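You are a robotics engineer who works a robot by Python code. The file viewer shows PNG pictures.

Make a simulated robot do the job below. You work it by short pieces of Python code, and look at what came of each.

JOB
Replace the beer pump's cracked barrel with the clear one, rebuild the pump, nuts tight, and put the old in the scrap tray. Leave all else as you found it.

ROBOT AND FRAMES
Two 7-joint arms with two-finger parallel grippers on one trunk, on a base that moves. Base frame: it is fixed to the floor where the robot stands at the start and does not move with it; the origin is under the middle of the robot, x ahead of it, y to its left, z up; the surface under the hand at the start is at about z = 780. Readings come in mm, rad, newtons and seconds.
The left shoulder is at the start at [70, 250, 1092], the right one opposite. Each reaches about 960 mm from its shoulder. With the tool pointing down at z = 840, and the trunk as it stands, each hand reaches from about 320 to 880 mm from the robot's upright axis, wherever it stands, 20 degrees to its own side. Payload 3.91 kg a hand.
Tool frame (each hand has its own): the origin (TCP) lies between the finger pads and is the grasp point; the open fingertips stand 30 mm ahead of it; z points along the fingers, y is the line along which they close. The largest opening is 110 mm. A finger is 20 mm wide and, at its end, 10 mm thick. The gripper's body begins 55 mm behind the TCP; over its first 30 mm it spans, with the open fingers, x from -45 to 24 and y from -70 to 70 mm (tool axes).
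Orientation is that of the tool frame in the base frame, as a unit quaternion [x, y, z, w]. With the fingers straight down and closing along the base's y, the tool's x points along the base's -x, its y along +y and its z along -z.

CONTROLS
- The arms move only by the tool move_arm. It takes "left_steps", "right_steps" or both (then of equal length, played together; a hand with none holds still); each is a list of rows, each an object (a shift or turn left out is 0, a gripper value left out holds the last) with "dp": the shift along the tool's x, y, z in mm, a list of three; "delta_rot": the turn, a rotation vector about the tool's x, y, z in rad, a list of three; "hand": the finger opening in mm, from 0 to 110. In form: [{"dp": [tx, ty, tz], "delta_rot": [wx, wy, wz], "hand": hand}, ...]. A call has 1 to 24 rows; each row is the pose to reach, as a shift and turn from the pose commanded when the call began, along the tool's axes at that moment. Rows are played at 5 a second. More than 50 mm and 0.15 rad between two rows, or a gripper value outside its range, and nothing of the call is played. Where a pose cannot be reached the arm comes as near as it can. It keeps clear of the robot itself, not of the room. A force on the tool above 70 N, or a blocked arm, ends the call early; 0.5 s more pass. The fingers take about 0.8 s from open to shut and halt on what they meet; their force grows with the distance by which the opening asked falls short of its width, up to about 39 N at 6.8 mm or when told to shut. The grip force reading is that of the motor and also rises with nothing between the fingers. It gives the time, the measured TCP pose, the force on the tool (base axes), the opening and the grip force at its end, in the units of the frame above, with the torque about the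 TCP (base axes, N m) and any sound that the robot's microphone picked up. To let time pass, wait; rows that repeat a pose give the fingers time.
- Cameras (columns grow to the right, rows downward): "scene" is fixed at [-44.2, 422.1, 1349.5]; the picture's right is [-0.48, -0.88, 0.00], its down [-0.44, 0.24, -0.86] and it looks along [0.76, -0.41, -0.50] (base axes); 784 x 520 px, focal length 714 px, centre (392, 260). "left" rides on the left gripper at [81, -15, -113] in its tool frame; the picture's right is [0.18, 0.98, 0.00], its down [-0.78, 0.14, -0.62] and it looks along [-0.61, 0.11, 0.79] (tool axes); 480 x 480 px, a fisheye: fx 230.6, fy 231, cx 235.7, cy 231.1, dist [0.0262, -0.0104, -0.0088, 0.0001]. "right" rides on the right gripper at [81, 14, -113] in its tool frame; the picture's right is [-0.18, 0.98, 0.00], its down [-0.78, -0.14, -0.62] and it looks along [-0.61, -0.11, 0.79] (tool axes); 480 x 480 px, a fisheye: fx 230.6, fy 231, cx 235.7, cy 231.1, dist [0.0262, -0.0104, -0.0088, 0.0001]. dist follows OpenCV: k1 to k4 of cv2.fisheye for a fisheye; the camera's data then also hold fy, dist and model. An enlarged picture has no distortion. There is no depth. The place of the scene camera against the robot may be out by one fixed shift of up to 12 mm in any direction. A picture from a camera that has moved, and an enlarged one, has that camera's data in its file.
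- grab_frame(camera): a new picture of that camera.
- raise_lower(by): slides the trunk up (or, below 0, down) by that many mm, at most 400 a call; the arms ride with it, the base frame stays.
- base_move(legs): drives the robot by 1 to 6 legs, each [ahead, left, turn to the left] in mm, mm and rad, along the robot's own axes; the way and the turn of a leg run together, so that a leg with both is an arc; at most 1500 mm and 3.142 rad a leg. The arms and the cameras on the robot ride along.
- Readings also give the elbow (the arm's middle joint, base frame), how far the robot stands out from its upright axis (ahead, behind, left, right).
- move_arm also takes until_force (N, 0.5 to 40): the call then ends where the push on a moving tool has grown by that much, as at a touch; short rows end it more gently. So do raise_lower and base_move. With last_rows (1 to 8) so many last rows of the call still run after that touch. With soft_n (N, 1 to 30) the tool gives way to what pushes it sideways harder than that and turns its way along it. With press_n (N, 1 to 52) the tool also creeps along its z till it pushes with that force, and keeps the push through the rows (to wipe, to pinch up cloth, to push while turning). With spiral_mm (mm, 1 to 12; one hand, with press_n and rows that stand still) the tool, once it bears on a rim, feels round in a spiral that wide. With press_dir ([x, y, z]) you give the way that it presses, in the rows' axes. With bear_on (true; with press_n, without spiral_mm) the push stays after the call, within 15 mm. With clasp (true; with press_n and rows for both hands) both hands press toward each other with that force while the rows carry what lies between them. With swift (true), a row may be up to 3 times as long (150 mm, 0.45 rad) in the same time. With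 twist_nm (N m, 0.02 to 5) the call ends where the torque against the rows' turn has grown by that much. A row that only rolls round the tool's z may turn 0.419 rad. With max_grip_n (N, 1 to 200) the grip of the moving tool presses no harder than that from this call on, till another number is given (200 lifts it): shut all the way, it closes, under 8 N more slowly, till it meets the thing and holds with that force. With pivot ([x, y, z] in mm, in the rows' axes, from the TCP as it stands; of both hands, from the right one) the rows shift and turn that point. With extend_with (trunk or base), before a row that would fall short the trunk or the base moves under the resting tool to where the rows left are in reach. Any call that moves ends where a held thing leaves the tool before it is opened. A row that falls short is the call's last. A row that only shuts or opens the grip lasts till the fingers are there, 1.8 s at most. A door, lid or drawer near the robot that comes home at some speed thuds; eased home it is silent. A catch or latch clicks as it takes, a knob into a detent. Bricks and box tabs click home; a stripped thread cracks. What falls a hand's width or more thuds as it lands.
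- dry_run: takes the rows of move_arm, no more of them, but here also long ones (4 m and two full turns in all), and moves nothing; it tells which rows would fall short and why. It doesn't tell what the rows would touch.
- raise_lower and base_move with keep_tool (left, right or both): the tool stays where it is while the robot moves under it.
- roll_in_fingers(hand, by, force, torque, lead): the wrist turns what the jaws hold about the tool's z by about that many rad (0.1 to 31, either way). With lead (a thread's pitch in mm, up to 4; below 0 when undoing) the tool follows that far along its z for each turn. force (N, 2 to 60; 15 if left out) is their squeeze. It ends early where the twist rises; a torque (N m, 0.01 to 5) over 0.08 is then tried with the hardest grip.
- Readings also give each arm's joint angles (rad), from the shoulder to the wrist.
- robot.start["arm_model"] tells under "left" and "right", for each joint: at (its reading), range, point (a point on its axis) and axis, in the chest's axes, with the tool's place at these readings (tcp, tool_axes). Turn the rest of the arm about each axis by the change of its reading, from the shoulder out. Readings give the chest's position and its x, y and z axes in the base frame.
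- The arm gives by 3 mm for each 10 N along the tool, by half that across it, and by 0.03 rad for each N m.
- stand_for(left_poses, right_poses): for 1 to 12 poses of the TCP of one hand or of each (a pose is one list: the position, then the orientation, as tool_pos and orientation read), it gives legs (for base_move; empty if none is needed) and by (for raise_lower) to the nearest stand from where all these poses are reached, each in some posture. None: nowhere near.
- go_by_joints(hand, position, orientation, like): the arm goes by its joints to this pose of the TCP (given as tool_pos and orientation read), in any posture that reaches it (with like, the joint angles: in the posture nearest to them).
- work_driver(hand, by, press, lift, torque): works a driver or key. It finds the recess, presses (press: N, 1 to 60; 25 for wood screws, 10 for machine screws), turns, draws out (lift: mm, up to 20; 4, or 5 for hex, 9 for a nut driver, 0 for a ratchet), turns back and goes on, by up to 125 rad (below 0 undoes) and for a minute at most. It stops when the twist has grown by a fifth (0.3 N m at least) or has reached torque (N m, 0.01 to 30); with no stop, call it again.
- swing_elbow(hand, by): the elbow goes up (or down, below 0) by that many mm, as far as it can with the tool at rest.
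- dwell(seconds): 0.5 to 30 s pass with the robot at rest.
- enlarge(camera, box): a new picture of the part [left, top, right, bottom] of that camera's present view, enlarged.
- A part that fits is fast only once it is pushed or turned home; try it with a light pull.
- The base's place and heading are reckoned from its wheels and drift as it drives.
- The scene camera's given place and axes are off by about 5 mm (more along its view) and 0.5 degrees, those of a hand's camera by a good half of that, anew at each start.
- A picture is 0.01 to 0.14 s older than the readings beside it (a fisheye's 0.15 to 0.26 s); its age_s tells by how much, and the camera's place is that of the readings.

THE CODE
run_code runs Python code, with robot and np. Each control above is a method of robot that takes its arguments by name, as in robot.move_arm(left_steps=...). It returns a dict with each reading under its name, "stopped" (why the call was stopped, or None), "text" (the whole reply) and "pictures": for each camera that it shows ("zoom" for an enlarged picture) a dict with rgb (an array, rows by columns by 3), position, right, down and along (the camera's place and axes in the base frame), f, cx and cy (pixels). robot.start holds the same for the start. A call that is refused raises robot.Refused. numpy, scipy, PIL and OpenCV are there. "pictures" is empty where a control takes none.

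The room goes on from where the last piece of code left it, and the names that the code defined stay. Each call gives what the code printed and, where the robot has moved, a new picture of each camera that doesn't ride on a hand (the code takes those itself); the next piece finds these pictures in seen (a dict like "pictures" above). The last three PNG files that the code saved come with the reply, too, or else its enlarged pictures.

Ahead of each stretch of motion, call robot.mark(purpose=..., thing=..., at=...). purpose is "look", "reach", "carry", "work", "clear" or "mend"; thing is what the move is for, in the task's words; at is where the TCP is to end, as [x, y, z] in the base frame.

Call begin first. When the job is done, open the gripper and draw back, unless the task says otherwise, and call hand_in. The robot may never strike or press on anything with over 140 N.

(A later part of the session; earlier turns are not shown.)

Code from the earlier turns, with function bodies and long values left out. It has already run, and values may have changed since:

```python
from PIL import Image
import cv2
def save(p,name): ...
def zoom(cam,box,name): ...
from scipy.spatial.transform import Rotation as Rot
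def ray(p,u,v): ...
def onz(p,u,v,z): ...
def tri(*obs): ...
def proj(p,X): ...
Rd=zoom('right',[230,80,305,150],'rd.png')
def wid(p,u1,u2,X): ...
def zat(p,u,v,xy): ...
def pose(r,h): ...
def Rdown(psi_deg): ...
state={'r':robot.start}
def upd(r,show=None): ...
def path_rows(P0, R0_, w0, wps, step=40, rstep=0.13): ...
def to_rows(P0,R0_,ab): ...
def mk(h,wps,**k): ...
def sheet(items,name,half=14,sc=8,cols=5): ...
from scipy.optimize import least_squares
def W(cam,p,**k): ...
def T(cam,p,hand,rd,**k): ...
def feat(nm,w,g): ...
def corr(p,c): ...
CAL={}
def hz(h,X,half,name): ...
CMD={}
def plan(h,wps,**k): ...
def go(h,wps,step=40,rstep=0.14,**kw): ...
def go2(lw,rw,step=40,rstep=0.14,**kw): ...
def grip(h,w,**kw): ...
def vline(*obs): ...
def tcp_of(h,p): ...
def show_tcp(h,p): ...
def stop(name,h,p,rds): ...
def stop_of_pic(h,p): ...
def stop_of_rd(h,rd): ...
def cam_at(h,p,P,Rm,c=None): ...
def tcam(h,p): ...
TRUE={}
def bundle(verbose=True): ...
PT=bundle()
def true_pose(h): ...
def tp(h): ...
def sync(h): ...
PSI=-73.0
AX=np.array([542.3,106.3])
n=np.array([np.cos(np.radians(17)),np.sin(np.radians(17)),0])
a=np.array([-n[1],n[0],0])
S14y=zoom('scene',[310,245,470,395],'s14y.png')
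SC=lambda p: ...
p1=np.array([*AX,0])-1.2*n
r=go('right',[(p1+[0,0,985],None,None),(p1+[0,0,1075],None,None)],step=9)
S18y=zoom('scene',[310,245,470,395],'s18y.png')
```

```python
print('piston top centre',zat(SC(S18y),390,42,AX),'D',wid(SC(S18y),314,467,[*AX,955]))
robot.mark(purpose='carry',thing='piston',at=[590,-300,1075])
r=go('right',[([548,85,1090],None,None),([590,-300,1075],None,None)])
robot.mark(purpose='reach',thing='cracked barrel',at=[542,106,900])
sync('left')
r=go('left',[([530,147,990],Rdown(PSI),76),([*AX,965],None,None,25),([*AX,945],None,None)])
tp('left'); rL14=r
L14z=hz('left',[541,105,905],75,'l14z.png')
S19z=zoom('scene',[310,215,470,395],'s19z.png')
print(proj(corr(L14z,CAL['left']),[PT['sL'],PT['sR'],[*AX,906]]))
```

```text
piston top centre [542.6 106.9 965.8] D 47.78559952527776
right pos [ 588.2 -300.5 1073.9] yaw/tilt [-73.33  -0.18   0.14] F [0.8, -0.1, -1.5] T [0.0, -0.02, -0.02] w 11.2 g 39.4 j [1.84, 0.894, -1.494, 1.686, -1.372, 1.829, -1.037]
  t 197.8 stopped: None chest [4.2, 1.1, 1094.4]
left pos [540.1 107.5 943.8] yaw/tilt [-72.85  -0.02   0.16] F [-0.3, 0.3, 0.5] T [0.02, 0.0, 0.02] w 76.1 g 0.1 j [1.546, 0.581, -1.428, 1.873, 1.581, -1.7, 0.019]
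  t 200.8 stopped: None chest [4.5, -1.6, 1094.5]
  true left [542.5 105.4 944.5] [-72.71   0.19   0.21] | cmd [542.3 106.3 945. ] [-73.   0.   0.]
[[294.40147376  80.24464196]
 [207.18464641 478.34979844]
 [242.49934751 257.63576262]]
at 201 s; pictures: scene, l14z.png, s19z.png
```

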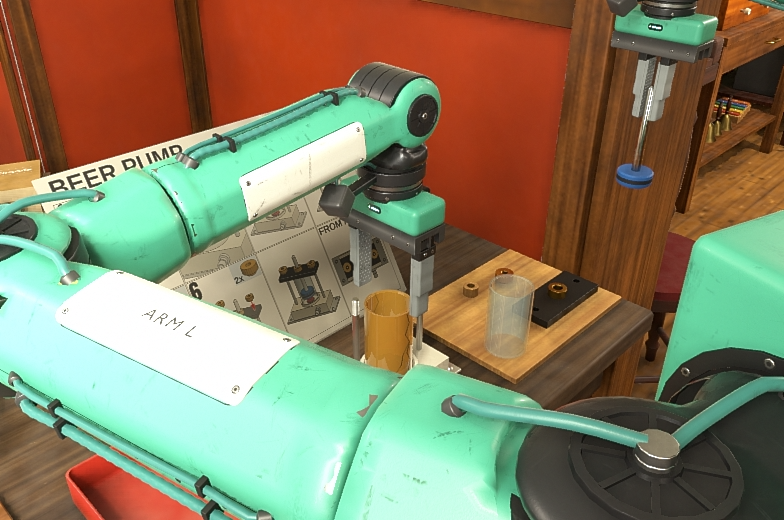

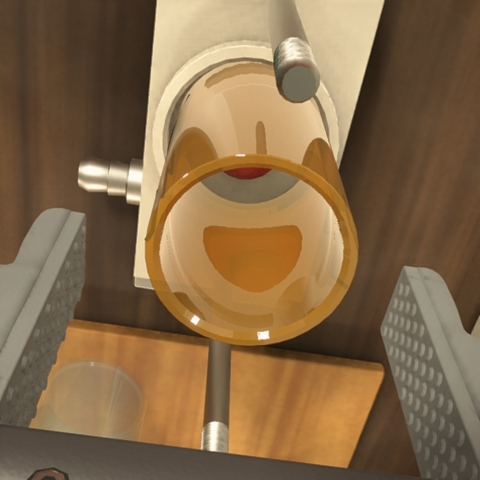

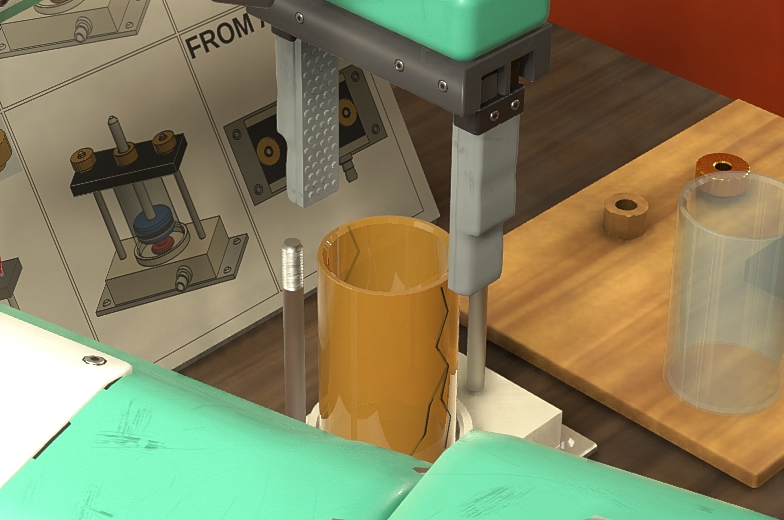

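```python
def circ(p,pts,z):
    X=np.array([onz(p,u,v,z)[:2] for u,v in pts]); A=np.c_[2*X,np.ones(len(X))]; s=np.linalg.lstsq(A,(X**2).sum(1),rcond=None)[0]
    return s[:2].round(2),round(float(np.sqrt(s[2]+s[0]**2+s[1]**2)),2)
def HC(h,p): return corr(p,CAL[h])
def overlay(p,circles,name,sc=2):
    im=cv2.resize(np.ascontiguousarray(p['rgb']),None,fx=sc,fy=sc,interpolation=cv2.INTER_CUBIC)
    for c,rad in circles:
        t=np.linspace(0,2*np.pi,36,endpoint=False)
        for q in proj(p,np.array(c)+np.c_[rad*np.cos(t),rad*np.sin(t),0*t]):
            cv2.circle(im,(int(round((q[0]+.5)*sc-.5)),int(round((q[1]+.5)*sc-.5))),1,(0,255,0),-1)
    Image.fromarray(im).save(name)
print(circ(HC('left',L14z),[(146,245),(358,250),(247,155),(255,346)],906))
r=go('left',[([542.5,106.8,900],Rdown(PSI),68)],step=15)
r=grip('left',0,max_grip_n=15); rL15=r; OB_grip=tp('left'); OB_cmd=CMD['left']
L15z=hz('left',[541,105,890],90,'l15z.png')
S20z=zoom('scene',[310,215,470,395],'s20z.png')
```

```text
(array([544.76, 106.86]), 27.49)
left pos [541.1 107.6 899.9] yaw/tilt [-72.85  -0.09   0.07] F [0.3, -0.7, 0.1] T [-0.01, 0.0, 0.01] w 68.1 g 0.1 j [1.477, 0.588, -1.464, 1.88, 1.506, -1.648, 0.014]
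  t 202.1 stopped: None chest [4.5, -1.6, 1094.5]
left pos [542.4 106.7 899.1] yaw/tilt [-72.85   0.32   0.05] F [-0.1, 0.9, 0.7] T [-0.03, 0.02, 0.02] w 54.1 g 15.5 j [1.478, 0.585, -1.464, 1.874, 1.51, -1.651, 0.012]
  t 203.2 stopped: None chest [4.5, -1.6, 1094.5]
   mean F [-0.17, 0.07, 0.05]
  true left [542.9 105.9 898.1] [-72.81   0.28  -0.04] | cmd [542.5 106.8 900. ] [-73.   0.   0.]
at 203 s; pictures: scene, l15z.png, s20z.png
```

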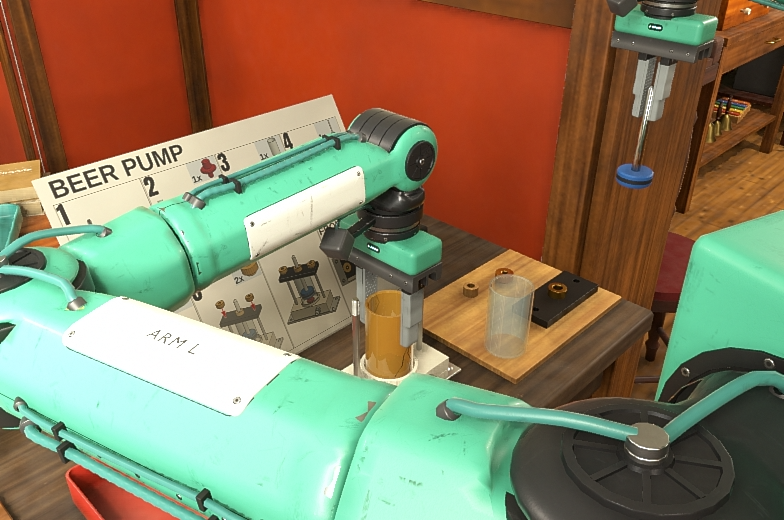

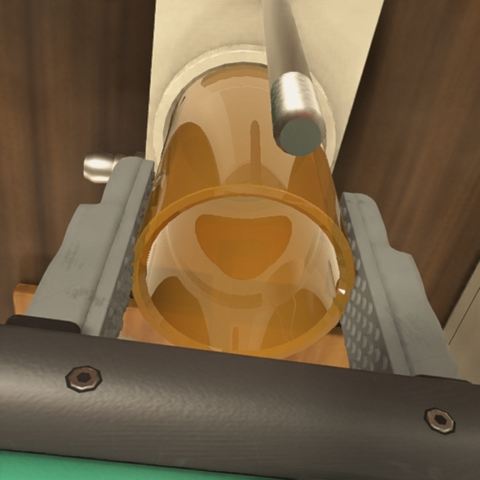

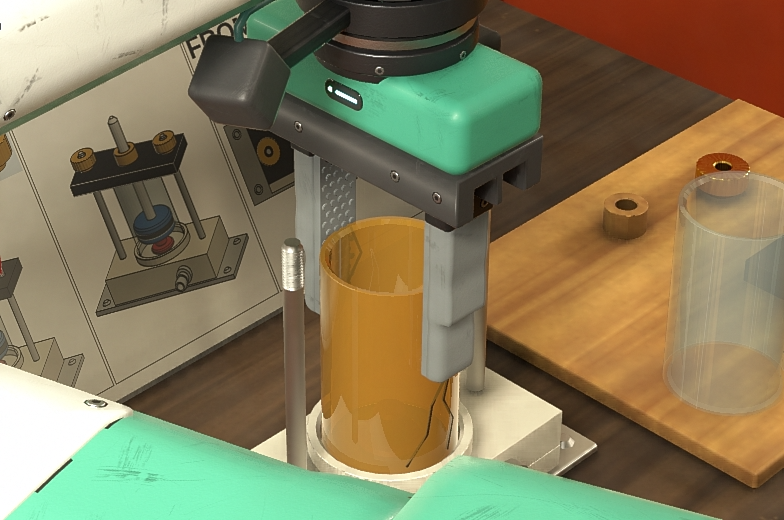

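```python
robot.mark(purpose='carry',thing='cracked barrel',at=[476,365,868])
r=go('left',[([542.5,106.8,920],None,None)],step=5,until_force=12)
if not r['stopped']:
    r=go('left',[([542.5,106.8,1035],None,None,30),([530,150,1042],None,None),([495,290,1020],None,None),([478,356,950],None,None),([476,365,885],None,None,33)])
    tp('left')
L16=robot.grab_frame(camera='left')['pictures']['left']; save(L16,'l16.png')
S21z=zoom('scene',[320,330,460,430],'s21z.png')
S21y=zoom('scene',[465,260,560,370],'s21y.png')
```

```text
left pos [541.3 105.8 919.4] yaw/tilt [-72.85   0.32   0.05] F [0.2, -0.2, -0.1] T [0.0, -0.01, 0.0] w 54.1 g 15.8 j [1.503, 0.583, -1.442, 1.873, 1.539, -1.679, 0.014]
  t 204.5 stopped: None chest [4.6, -1.6, 1094.5]
left pos [474.  365.7 883.1] yaw/tilt [-72.75   0.16   0.02] F [0.6, 0.5, -1.4] T [-0.02, 0.03, 0.03] w 54.1 g 16.0 j [1.428, 1.267, -1.463, 2.105, 1.515, -1.567, -0.436]
  t 208.6 stopped: None chest [3.9, 1.0, 1095.5]
  true left [475.5 365.8 883.7] [-72.84   0.1    0.  ] | cmd [476. 365. 885.] [-73.   0.   0.]
at 209 s; pictures: scene, l16.png, s21z.png, s21y.png
```

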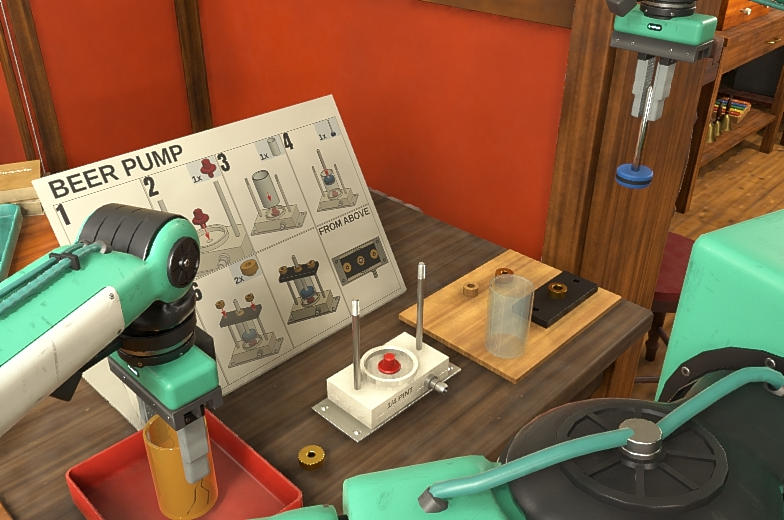

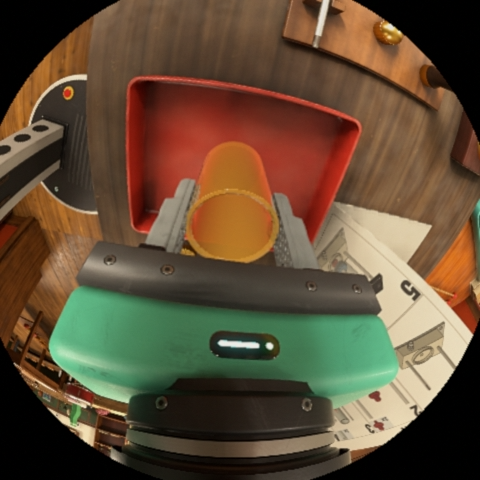

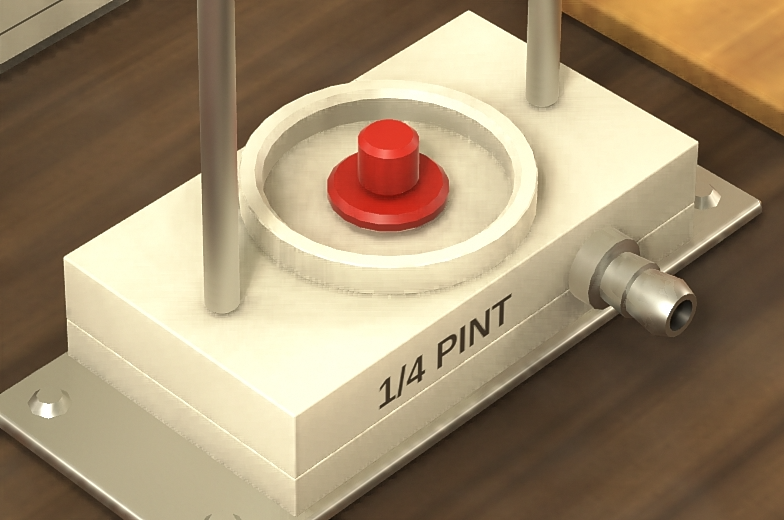

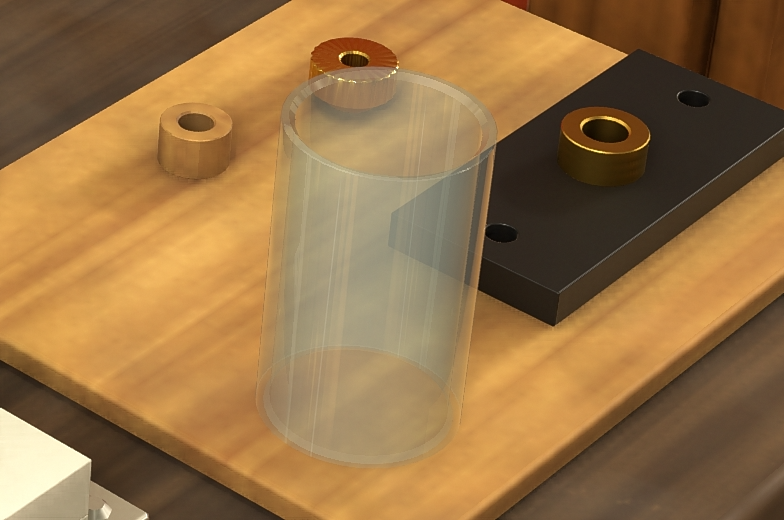

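```python
r=go('left',[([476,365,858],None,None)],step=2.5,until_force=3)
tp('left')
R0c=cam_at('right',Rd,*TRUE['R0'])
for z in (876,878,880,882,884):
    print(z,circ(SC(S21y),[(280,118),(497,130),(385,67),(395,181)],z),circ(R0c,[(91,288),(353,255),(228,127),(213,421)],z))
print('ring',[(z,circ(SC(S21z),[(240,172),(537,176),(388,79),(388,269)],z)) for z in (822,824,826)])
print(robot.dry_run(left_steps=plan('left',[([476,365,930],None,None),([500,250,1000],None,None),([538,-20,1000],None,None),([538,-62,872],None,None),([538,-62,950],None,None),([540,0,1040],None,None),([542,106,1040],None,None)],step=150)[0])['text'])
```

```text
left pos [475.2 365.7 868.3] yaw/tilt [-72.75   0.16   0.02] F [-0.7, 0.3, -0.7] T [-0.01, 0.02, 0.03] w 54.1 g 15.9 j [1.4, 1.264, -1.475, 2.1, 1.489, -1.539, -0.436]
  t 210.8 stopped: stopped in row 8 (left hand): the force on the tool changed by as much as was asked; the commanded pose now lies on the row's line, as far along as the tool got chest [3.9, 1.0, 1095.5]
   ["stopped in row 8 (left hand): the force on the tool changed by as much as was asked; the commanded pose now lies on the row's line, as far along as the tool got"]
  true left [475.4 365.9 868.5] [-72.8    0.05   0.03] | cmd [475.4 365.9 868.5] [-72.8    0.05   0.03]
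876 (array([545.04, -68.09]), 28.26) (array([539.07, -61.33]), 28.41)
878 (array([542.56, -66.  ]), 28.14) (array([538.68, -61.53]), 28.21)
880 (array([540.08, -63.91]), 28.02) (array([538.29, -61.73]), 28.0)
882 (array([537.61, -61.82]), 27.9) (array([537.9 , -61.92]), 27.8)
884 (array([535.13, -59.73]), 27.78) (array([537.5 , -62.12]), 27.59)
ring [(822, (array([542.54, 106.03]), 33.91)), (824, (array([540.32, 107.24]), 33.78)), (826, (array([538.11, 108.46]), 33.65))]
every row is in reach
at 211 s; pictures: scene
```

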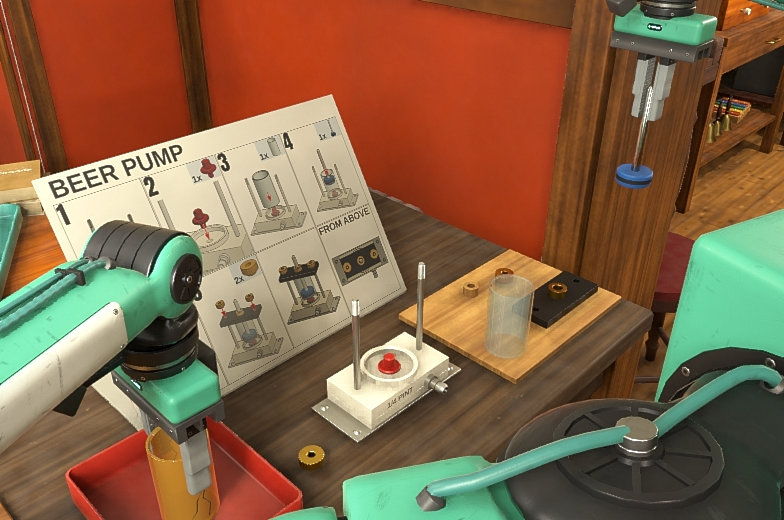

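```python
robot.mark(purpose='clear',thing='cracked barrel',at=[475,366,925])
r=grip('left',76)
robot.mark(purpose='reach',thing='clear barrel',at=[538,-62,875])
r=go('left',[([475.4,365.9,922],None,None,28),([485,300,980],None,None),([525,10,992],Rdown(PSI),None),([537,-56,960],None,None),([537.9,-61.9,925],None,None,20)])
tp('left'); rL17=r
L17z=hz('left',[538,-62,875],75,'l17z.png')
S22z=zoom('scene',[440,190,600,370],'s22z.png')
overlay(HC('left',L17z),[([537.9,-61.9,881.8],28),([537.9,-61.9,789.8],28)],'ov.png')
```

```text
left pos [475.5 365.7 868.4] yaw/tilt [-72.75   0.09  -0.07] F [-0.7, -0.8, 0.4] T [-0.02, 0.01, 0.01] w 75.7 g 0.1 j [1.4, 1.264, -1.473, 2.098, 1.491, -1.541, -0.438]
  t 211.6 stopped: None chest [3.9, 1.0, 1095.5]
   mean F [0.0, 0.22, 0.15]
left pos [535.7 -62.4 923.7] yaw/tilt [-73.33   0.04   0.25] F [0.9, -0.2, -0.2] T [0.0, 0.02, -0.01] w 75.7 g 0.0 j [1.553, 0.18, -1.501, 1.635, 1.552, -1.641, 0.175]
  t 216.0 stopped: None chest [4.4, -1.8, 1096.8]
  true left [537.7 -62.2 925.3] [-73.31   0.     0.27] | cmd [537.9 -61.9 925. ] [-73.   0.   0.]
at 216 s; pictures: scene, l17z.png, s22z.png, ov.png
```

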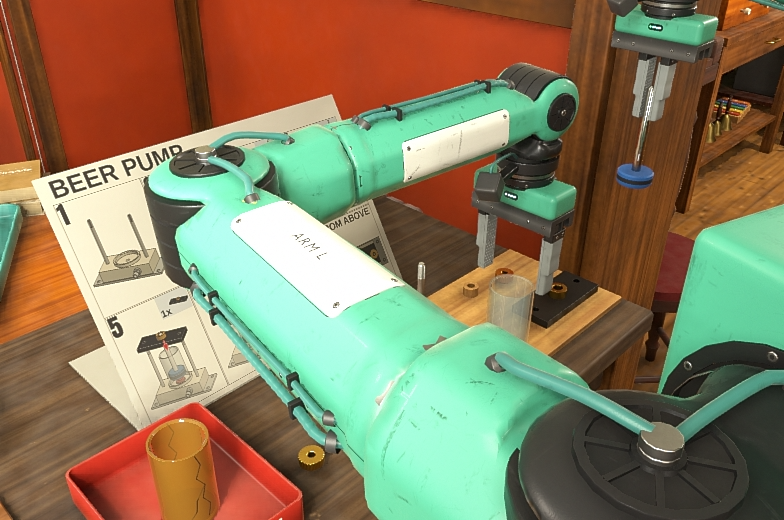

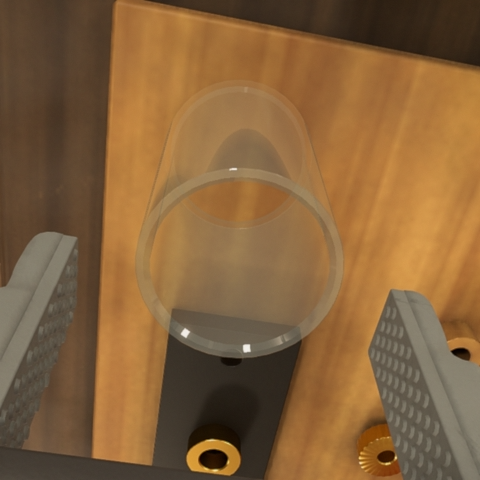

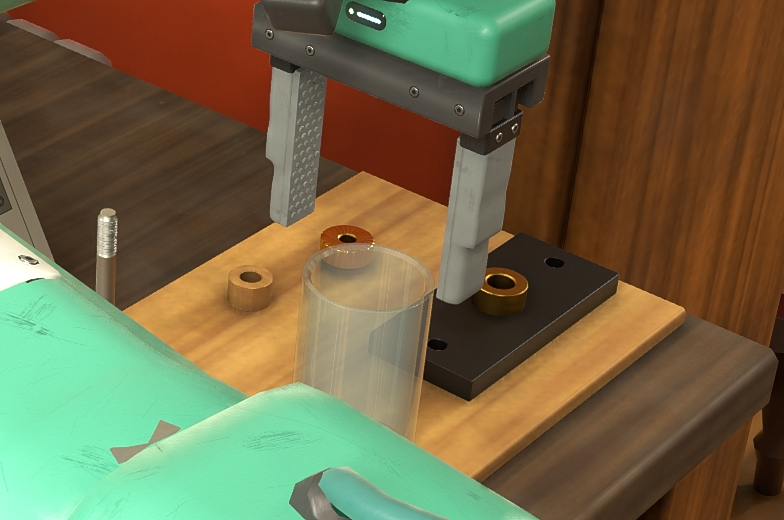

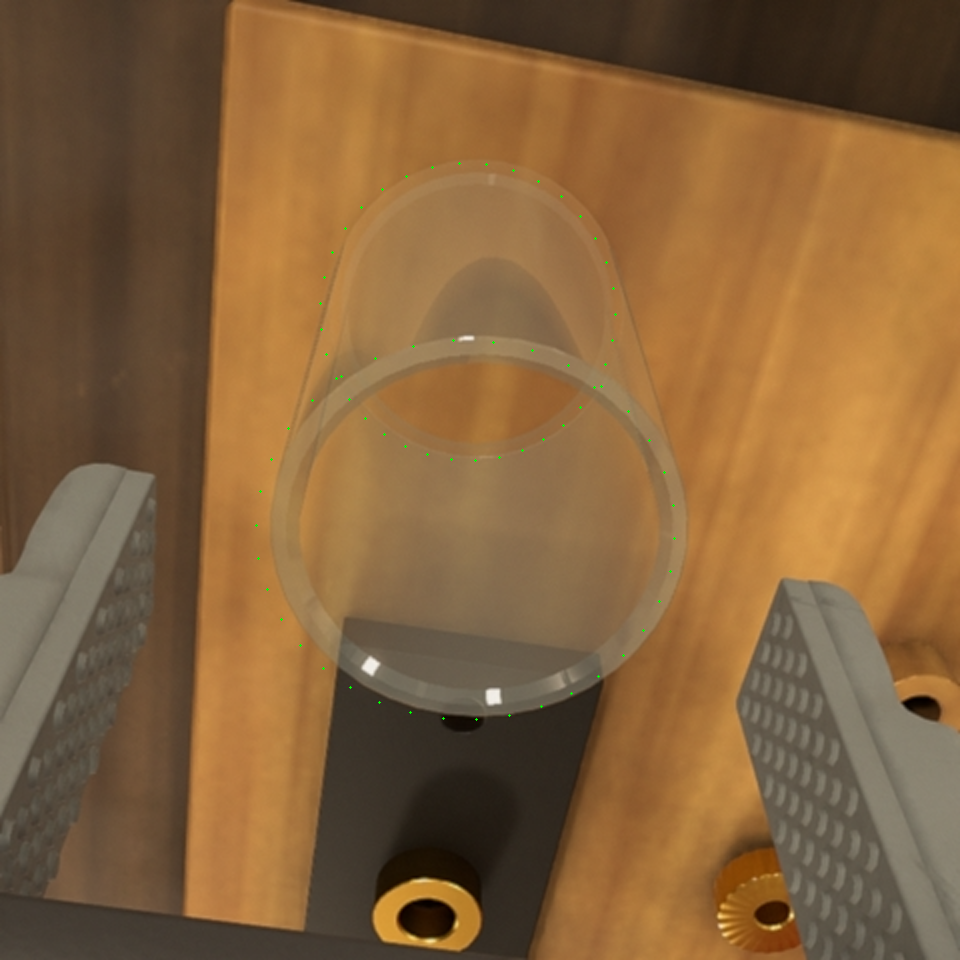

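```python
print(state['r']['left_elbow'])
p1=np.array([537.9,-61.9,875.5])+1.7*n+0.4*a
r=go('left',[(p1,Rdown(PSI+0.2),68)],step=15)
r=grip('left',0,max_grip_n=18); rL18=r; NB_grip=tp('left'); print(r['left_elbow'])
L18z=hz('left',[538,-62,866],90,'l18z.png')
overlay(tcam('left',L18z),[([0,0,-7],28),([0,0,85],28)],'ov.png')
overlay(tcam('left',L15z),[([0,0,-7],28),([0,0,85],28),([0,0,77],34)],'ov2.png')
```

```text
[467.4, 301.7, 1092.9]
left pos [536.8 -61.5 874.5] yaw/tilt [-73.17   0.23   0.12] F [-0.4, -0.8, 1.0] T [0.0, 0.0, 0.0] w 67.9 g 0.1 j [1.485, 0.183, -1.546, 1.632, 1.48, -1.588, 0.166]
  t 217.4 stopped: None chest [4.4, -1.9, 1096.8]
left pos [537.2 -62.  874.5] yaw/tilt [-72.85   0.23   0.12] F [0.4, 1.0, -0.8] T [0.04, 0.02, -0.03] w 54.1 g 16.0 j [1.484, 0.183, -1.543, 1.628, 1.482, -1.588, 0.171]
  t 218.6 stopped: None chest [4.5, -1.9, 1096.8]
   mean F [-0.01, 0.11, 0.04]
  true left [537.9 -61.7 873.5] [-72.97   0.16   0.04] | cmd [539.4 -61.  875.5] [-72.8   0.    0. ]
[465.7, 303.9, 1062.7]
at 219 s; pictures: scene, l18z.png, ov.png, ov2.png
```

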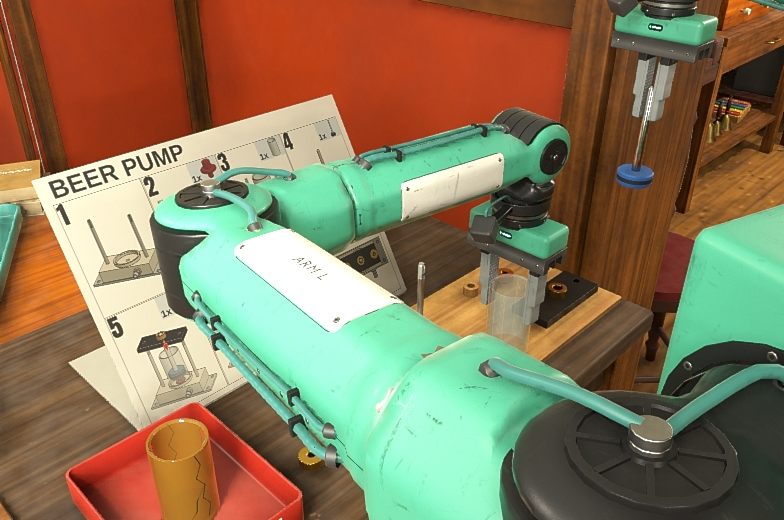

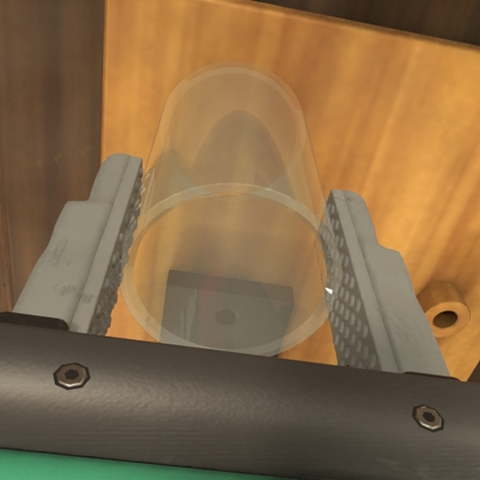

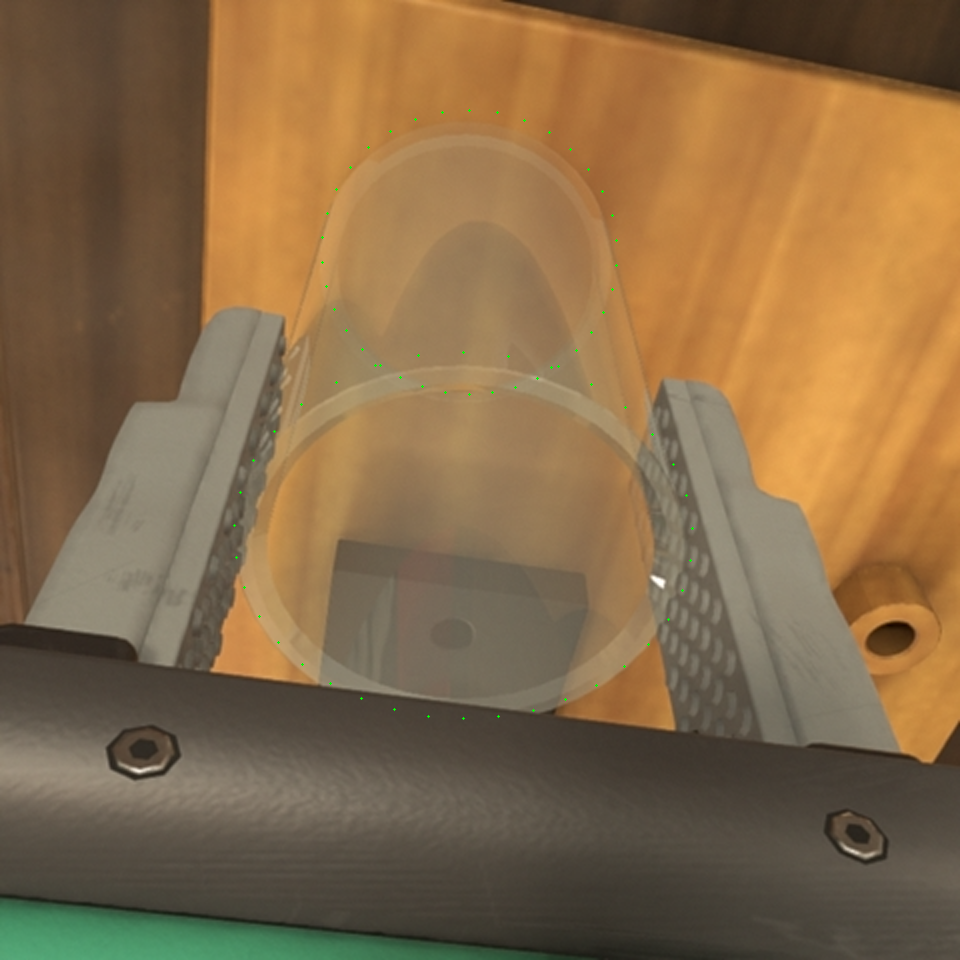

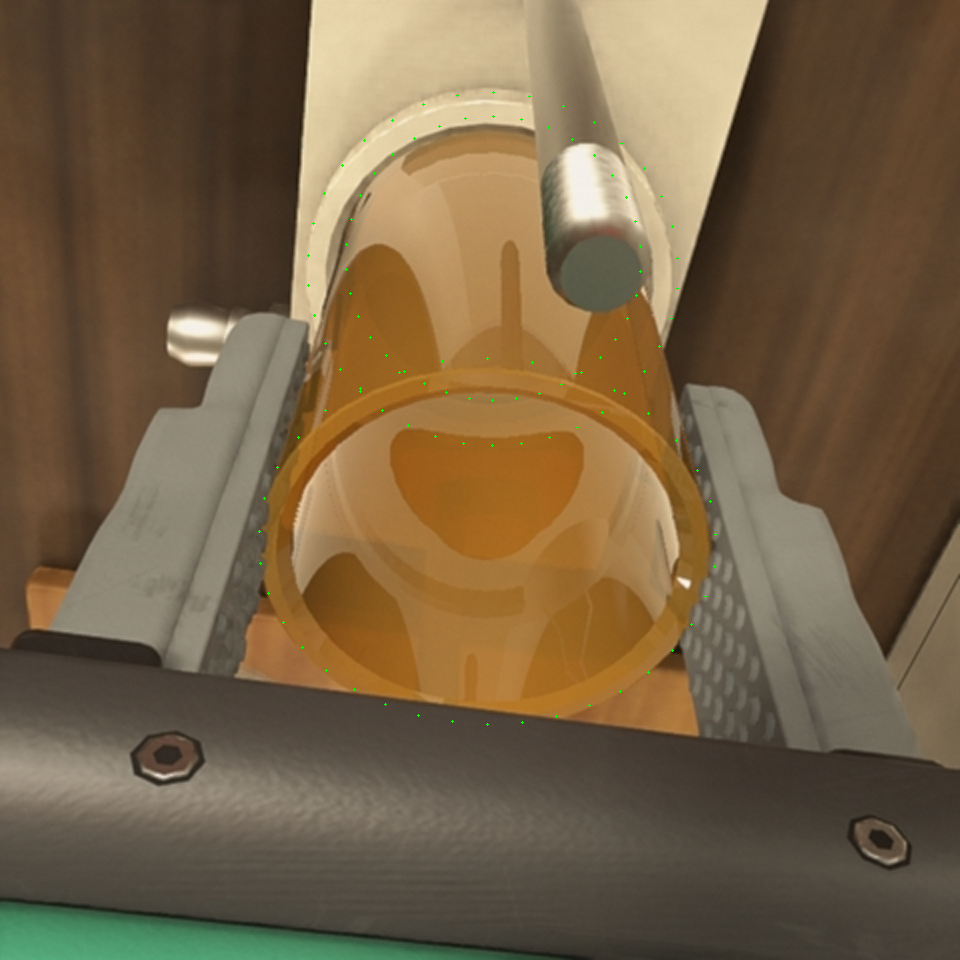

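```python
robot.mark(purpose='carry',thing='clear barrel',at=[542,106,899])
r=go('left',[([539.4,-61,905],None,None,15),([540,-40,1010],None,None),([541,0,1040],None,None),([542.5,90,1040],Rdown(PSI),None),([542.8,106.8,1022],None,None),([542.8,106.8,915],None,None,27)])
tp('left'); rL19=r
L19z=hz('left',[542,106,880],85,'l19z.png')
S23z=zoom('scene',[310,215,470,395],'s23z.png')
overlay(tcam('left',L19z),[([0,0,85],28),([0,0,91.5],34)],'ov.png')
```

```text
left pos [538.8 105.8 913.6] yaw/tilt [-72.85   0.16   0.02] F [0.8, -0.2, -0.8] T [0.0, -0.01, -0.05] w 54.1 g 15.8 j [1.559, 0.59, -1.524, 1.881, 1.569, -1.613, 0.017]
  t 222.8 stopped: None chest [4.3, -0.5, 1094.6]
  true left [540.2 105.2 914.6] [-72.79   0.08  -0.05] | cmd [542.8 106.8 915. ] [-73.   0.   0.]
at 223 s; pictures: scene, l19z.png, s23z.png, ov.png
```

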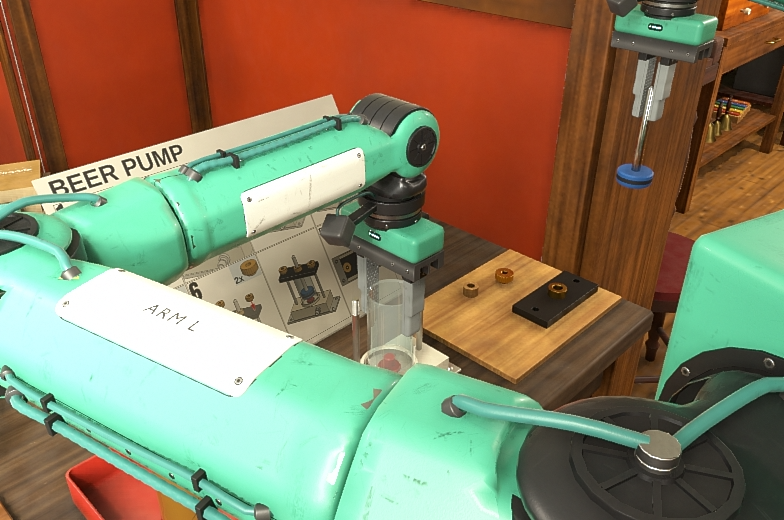

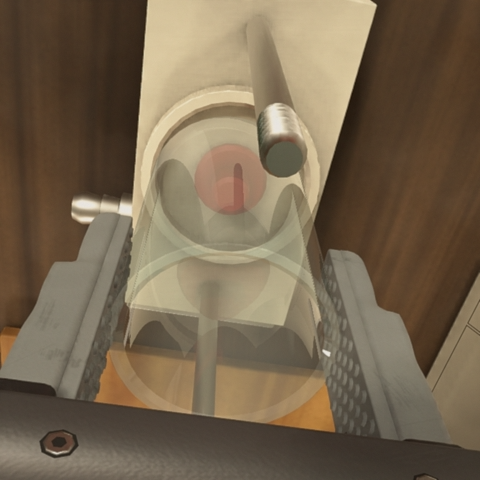

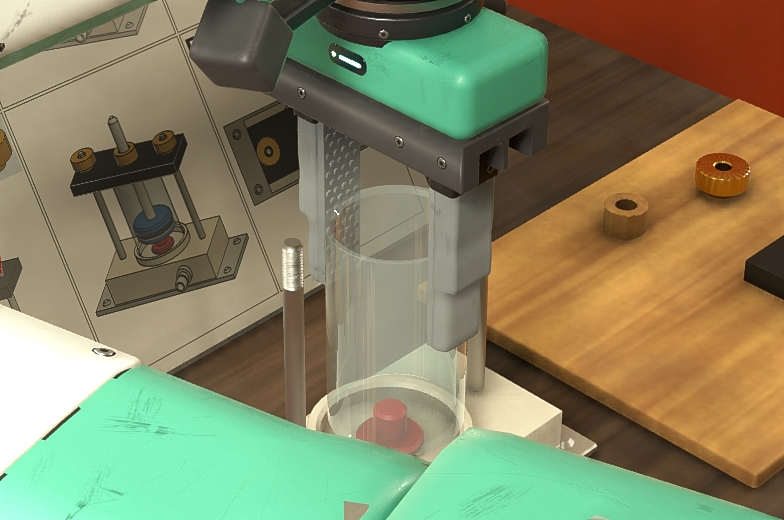

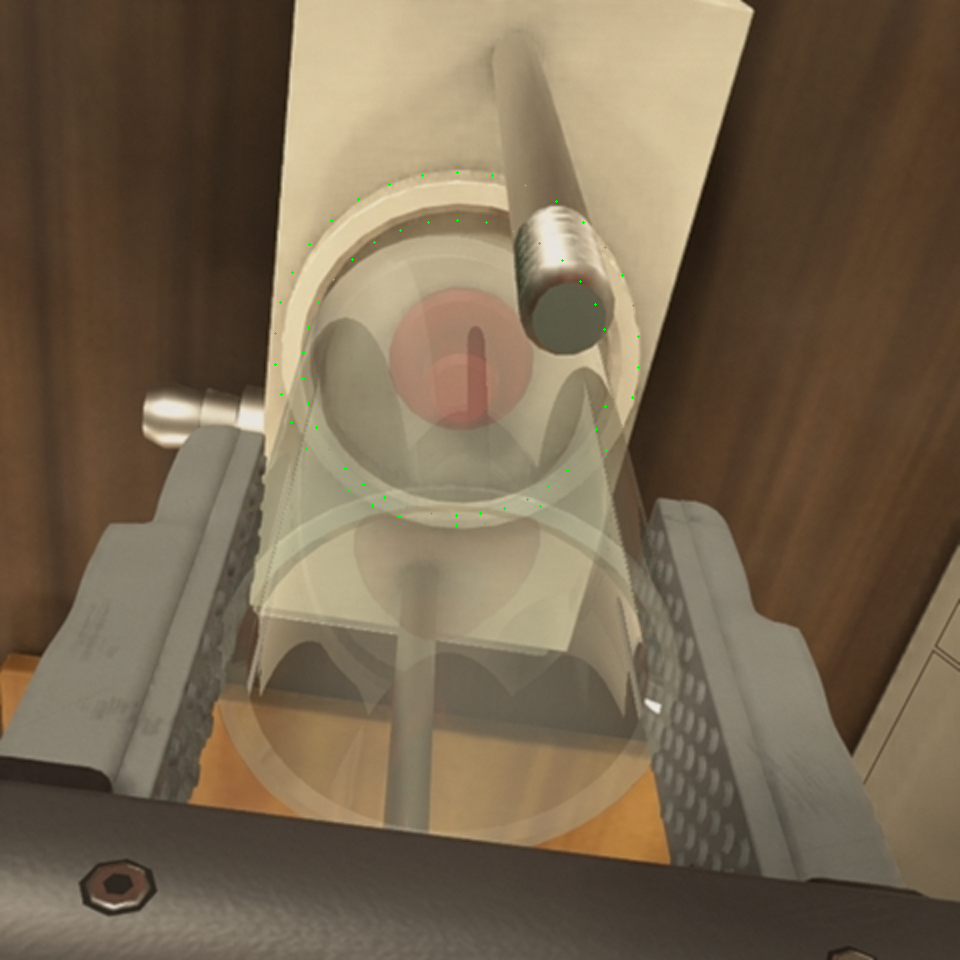

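```python
def locate(h,hp,wobs,sp=None,fobs={},w=50,quiet=False):
    P0,R0_=tcp_of(h,hp)
    def res(x):
        P=P0+x[:3];Rm=Rot.from_rotvec(x[3:])*R0_;o=[]
        c=cam_at(h,hp,P,Rm)
        for nm,uv in wobs.items(): o+=list((proj(c,PT[nm])[0]-uv)/1.5)
        for nm,uv in fobs.items(): o+=list((proj(SC(sp),P+Rm.apply(feat(nm,w,CAL['g'])))[0]-uv)/1.0)
        return np.r_[o,x[:3]/1.2,x[3:]/0.0015]
    s=least_squares(res,np.zeros(6),x_scale=[1,1,1,.002,.002,.002]); P=P0+s.x[:3];Rm=Rot.from_rotvec(s.x[3:])*R0_
    print('located',P.round(2),(Rm*Rdown(0).inv()).as_euler('ZYX',degrees=True).round(2),'res',s.fun[:-6].round(1)); return P,Rm
Po,Ro=locate('left',L15z,{'sL':(300,136)},S20z,{'s1p':(299,126),'s1m':(395,176),'s2m':(437,198)})
Pn,Rn=locate('left',L19z,{'sL':(284,158.3)},S23z,{'s1p':(302,92),'s1m':(399,141),'s2m':(442,163)})
print('ring in tool',circ(tcam('left',L19z),[(140.5,175),(320,178),(230,85),(231,264)],Pn[2]-822))
bt=circ(tcam('left',L18z),[(160.5,128),(304,130),(232,60.5),(232,199)],85); print('barrel bottom in tool',bt)
B=Pn+Rn.apply([*bt[0],85]); print('barrel bottom',B.round(2),'offset',(np.array([*AX,0])-B)[:2].round(2))
print('barrel top (scene)',circ(SC(S23z),[(327,222),(395,185),(395,262),(345,250),(345,198)],Pn[2]+7.5))
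```

```text
located [542.22 107.07 898.94] [-72.82   0.28  -0.03] res [ 0.3 -0.8 -1.   0.6 -0.1  0.3  0.  -0.1]
located [540.64 106.63 914.3 ] [-72.81   0.12  -0.01] res [ 2.3 -1.8 -2.   0.5 -0.8  0.4 -1.2 -0.3]
ring in tool (array([-0.48,  0.95]), 34.14)
barrel bottom in tool (array([-1.66, -0.47]), 27.42)
barrel bottom [540.62 105.06 829.3 ] offset [1.68 1.24]
barrel top (scene) (array([540.19, 104.59]), 27.22)
at 223 s; pictures: none, as the robot has not moved
```

```python
p1=CMD['left'][0]+[1.7,1.4,0]
r=go('left',[([p1[0],p1[1],912],None,None,4),([p1[0],p1[1],893],None,None)],step=2.0,until_force=6)
tp('left'); rL20=r
L20z=hz('left',[542,106,880],85,'l20z.png')
S24z=zoom('scene',[310,215,470,395],'s24z.png')
```

```text
left pos [542.3 107.6 898.7] yaw/tilt [-72.85   0.16   0.02] F [0.7, -0.1, -0.9] T [0.01, 0.0, -0.03] w 54.1 g 15.7 j [1.534, 0.592, -1.534, 1.874, 1.543, -1.595, 0.009]
  t 225.5 stopped: stopped in row 11 (left hand): the force on the tool changed by as much as was asked; the commanded pose now lies on the row's line, as far along as the tool got chest [4.3, -0.5, 1094.5]
   ["stopped in row 11 (left hand): the force on the tool changed by as much as was asked; the commanded pose now lies on the row's line, as far along as the tool got"]
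  true left [543.5 108.  898.7] [-72.95  -0.02   0.1 ] | cmd [543.5 108.  898.7] [-72.95  -0.02   0.1 ]
at 225 s; pictures: scene, l20z.png, s24z.png
```

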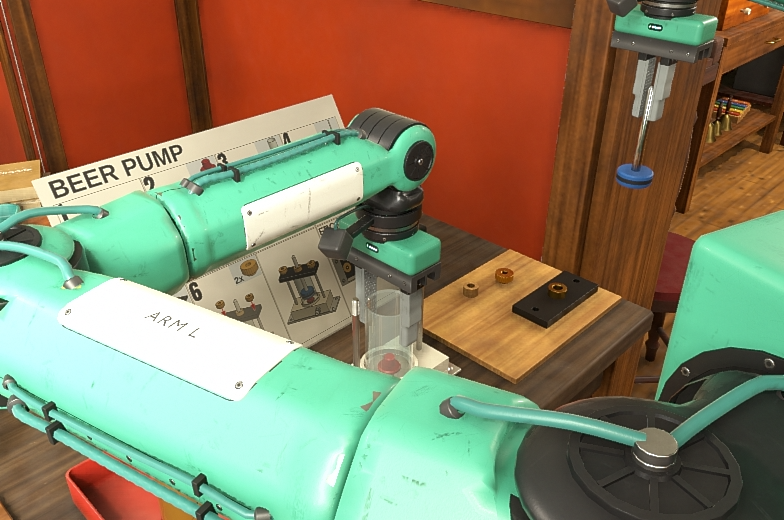

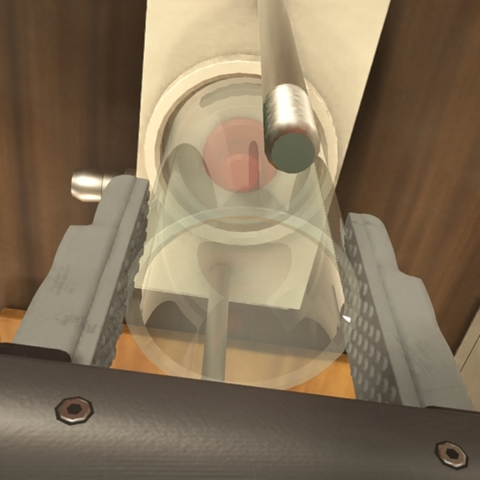

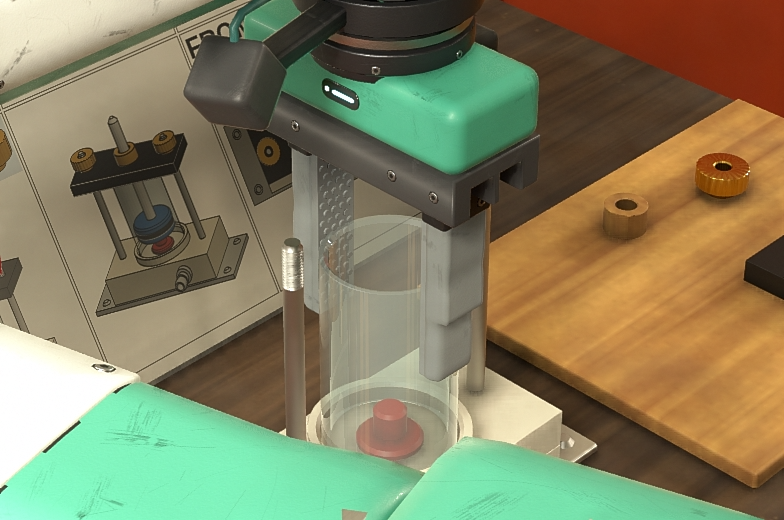

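```python
robot.mark(purpose='clear',thing='clear barrel',at=[462,315,985])
r=grip('left',74,max_grip_n=200)
r=go('left',[([543.5,108,950],None,None,26),([535,135,985],None,None),([462,315,985],Rdown(PSI),44)])
S25y=zoom('scene',[310,245,470,395],'s25y.png')
robot.mark(purpose='carry',thing='piston',at=[542,106,955])
r=go('right',[([548,80,1088],None,None),([541.5,105.9,1078],Rdown(PSI),None),([541.5,105.9,1042],None,None,18)])
tp('right'); rR21=r
R21z=hz('right',[541,105,915],62,'r21z.png')
S26y=zoom('scene',[310,245,470,395],'s26y.png')
```

```text
left pos [542.4 107.5 898.8] yaw/tilt [-72.85   0.16   0.02] F [0.1, 0.0, 0.0] T [0.01, 0.01, 0.03] w 74.0 g 0.0 j [1.534, 0.592, -1.534, 1.873, 1.543, -1.597, 0.009]
  t 226.0 stopped: None chest [4.3, -0.5, 1094.6]
   mean F [0.18, 0.16, -0.23]
left pos [462.2 315.9 986.1] yaw/tilt [-73.49   0.16   0.02] F [0.1, 0.6, 0.1] T [0.02, 0.01, 0.01] w 43.8 g 0.1 j [1.632, 1.169, -1.391, 2.152, 1.719, -1.752, -0.284]
  t 228.4 stopped: None chest [5.6, 0.1, 1093.9]
right pos [ 541.9  107.4 1041. ] yaw/tilt [-73.42  -0.18   0.14] F [-0.2, -0.2, -1.2] T [0.0, 0.02, 0.0] w 11.2 g 39.2 j [1.827, 0.061, -1.531, 1.454, -1.332, 1.653, -0.454]
  t 231.5 stopped: None chest [4.4, 2.0, 1094.0]
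  true right [ 544.   107.7 1040.5] [-73.37  -0.19   0.26] | cmd [ 541.5  105.9 1042. ] [-73.   0.   0.]
at 231 s; pictures: scene, s25y.png, r21z.png, s26y.png
```

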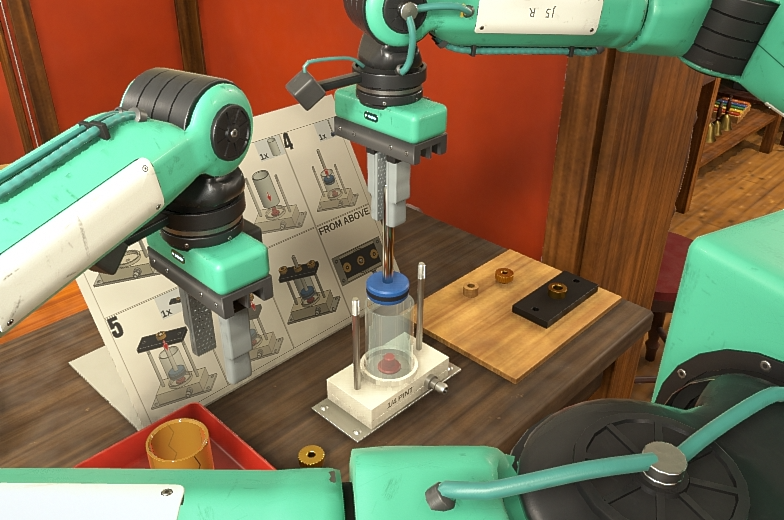

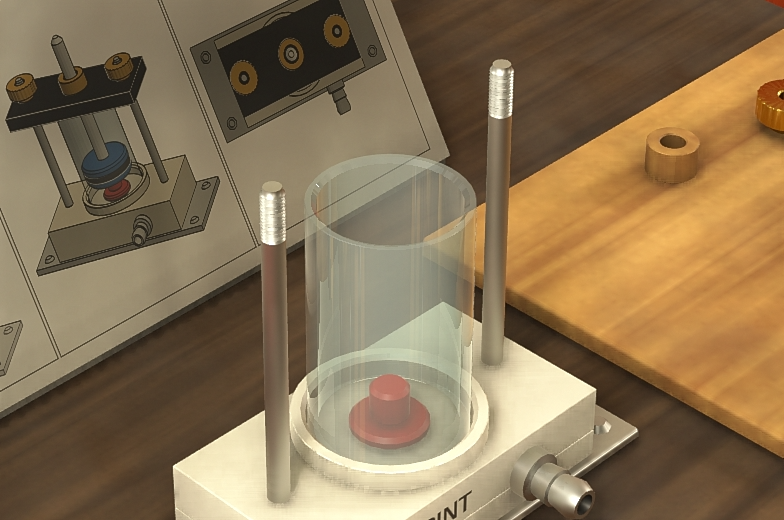

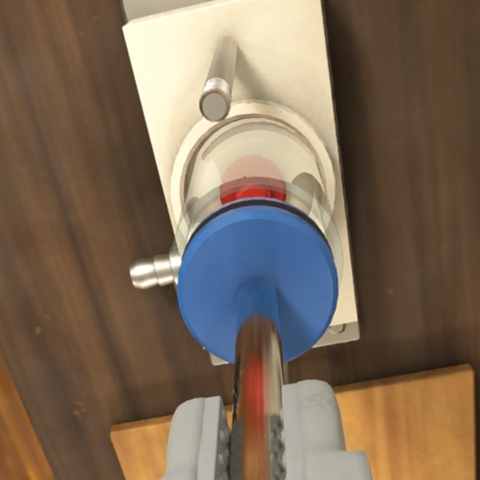

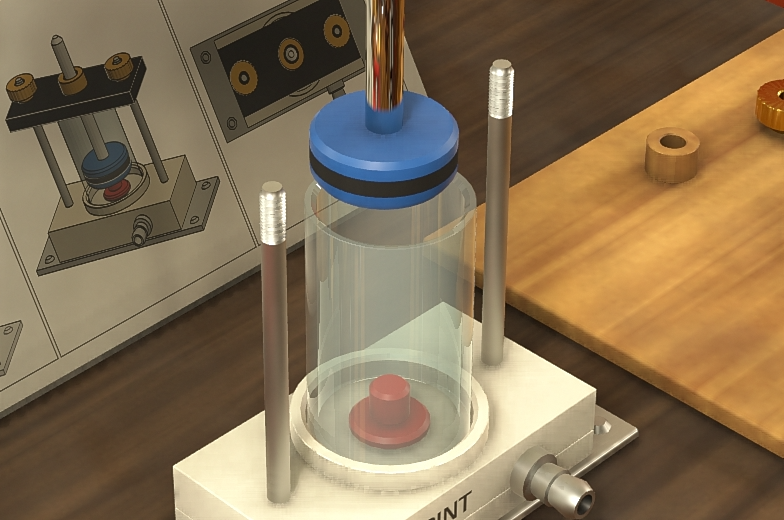

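```python
Pn,Rn=locate('right',R21z,{'sL':(214,106),'bnl':(110,432),'bfl':(474,369)})
c=cam_at('right',R21z,Pn,Rn)
for z in (928,930,932):
    print(z,circ(c,[(177,283),(338,287),(258,206),(235,364),(285,361)],z),circ(SC(S26y),[(310,134),(458,136),(384,175)],z))
print('ring',circ(c,[(170,182),(333,183),(250,101)],822))
print('barrel top',circ(SC(S25y),[(305,200),(477,202),(391,154),(391,248)],906.2),'old',circ(SC(S14y),[(304,202),(475,203),(390,156),(390,250)],906.2))
```

```text
located [ 542.95  107.77 1039.79] [-73.4   -0.17   0.25] res [-0.   0.   0.2 -0.8 -0.7  0.4]
928 (array([543.56, 106.11]), 24.43) (array([548.81, 105.41]), 23.67)
930 (array([543.46, 106.89]), 24.21) (array([546.01, 106.93]), 23.56)
932 (array([543.36, 107.66]), 23.99) (array([543.21, 108.46]), 23.45)
ring (array([542.05, 106.18]), 33.39)
barrel top (array([543.55, 105.55]), 27.54) old (array([542.76, 106.54]), 27.41)
at 231 s; pictures: none, as the robot has not moved
```

```python
p1=CMD['right'][0]+[-0.8,-1.9,0]
r=go('right',[([p1[0],p1[1],1038],None,None,5),([p1[0],p1[1],1026],None,None,3),([p1[0],p1[1],964],None,None,5.2),([p1[0],p1[1],952],None,None,2.0)],until_force=4)
tp('right'); rR22=r
R22z=hz('right',[541,105,915],85,'r22z.png')
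S27z=zoom('scene',[310,215,470,395],'s27z.png')
```

```text
right pos [542.2 105.3 953.6] yaw/tilt [-73.33  -0.02   0.16] F [-0.1, -0.2, 0.1] T [-0.01, 0.03, -0.04] w 11.2 g 39.1 j [1.716, 0.077, -1.611, 1.511, -1.431, 1.55, -0.428]
  t 236.8 stopped: stopped in row 23 (right hand): the force on the tool changed by as much as was asked; the commanded pose now lies on the row's line, as far along as the tool got chest [4.2, 1.8, 1094.0]
   ["stopped in row 23 (right hand): the force on the tool changed by as much as was asked; the commanded pose now lies on the row's line, as far along as the tool got"]
  true right [541.9 106.  955.3] [-73.5   -0.03   0.1 ] | cmd [541.9 106.  955.3] [-73.5   -0.03   0.1 ]
at 237 s; pictures: scene, r22z.png, s27z.png
```

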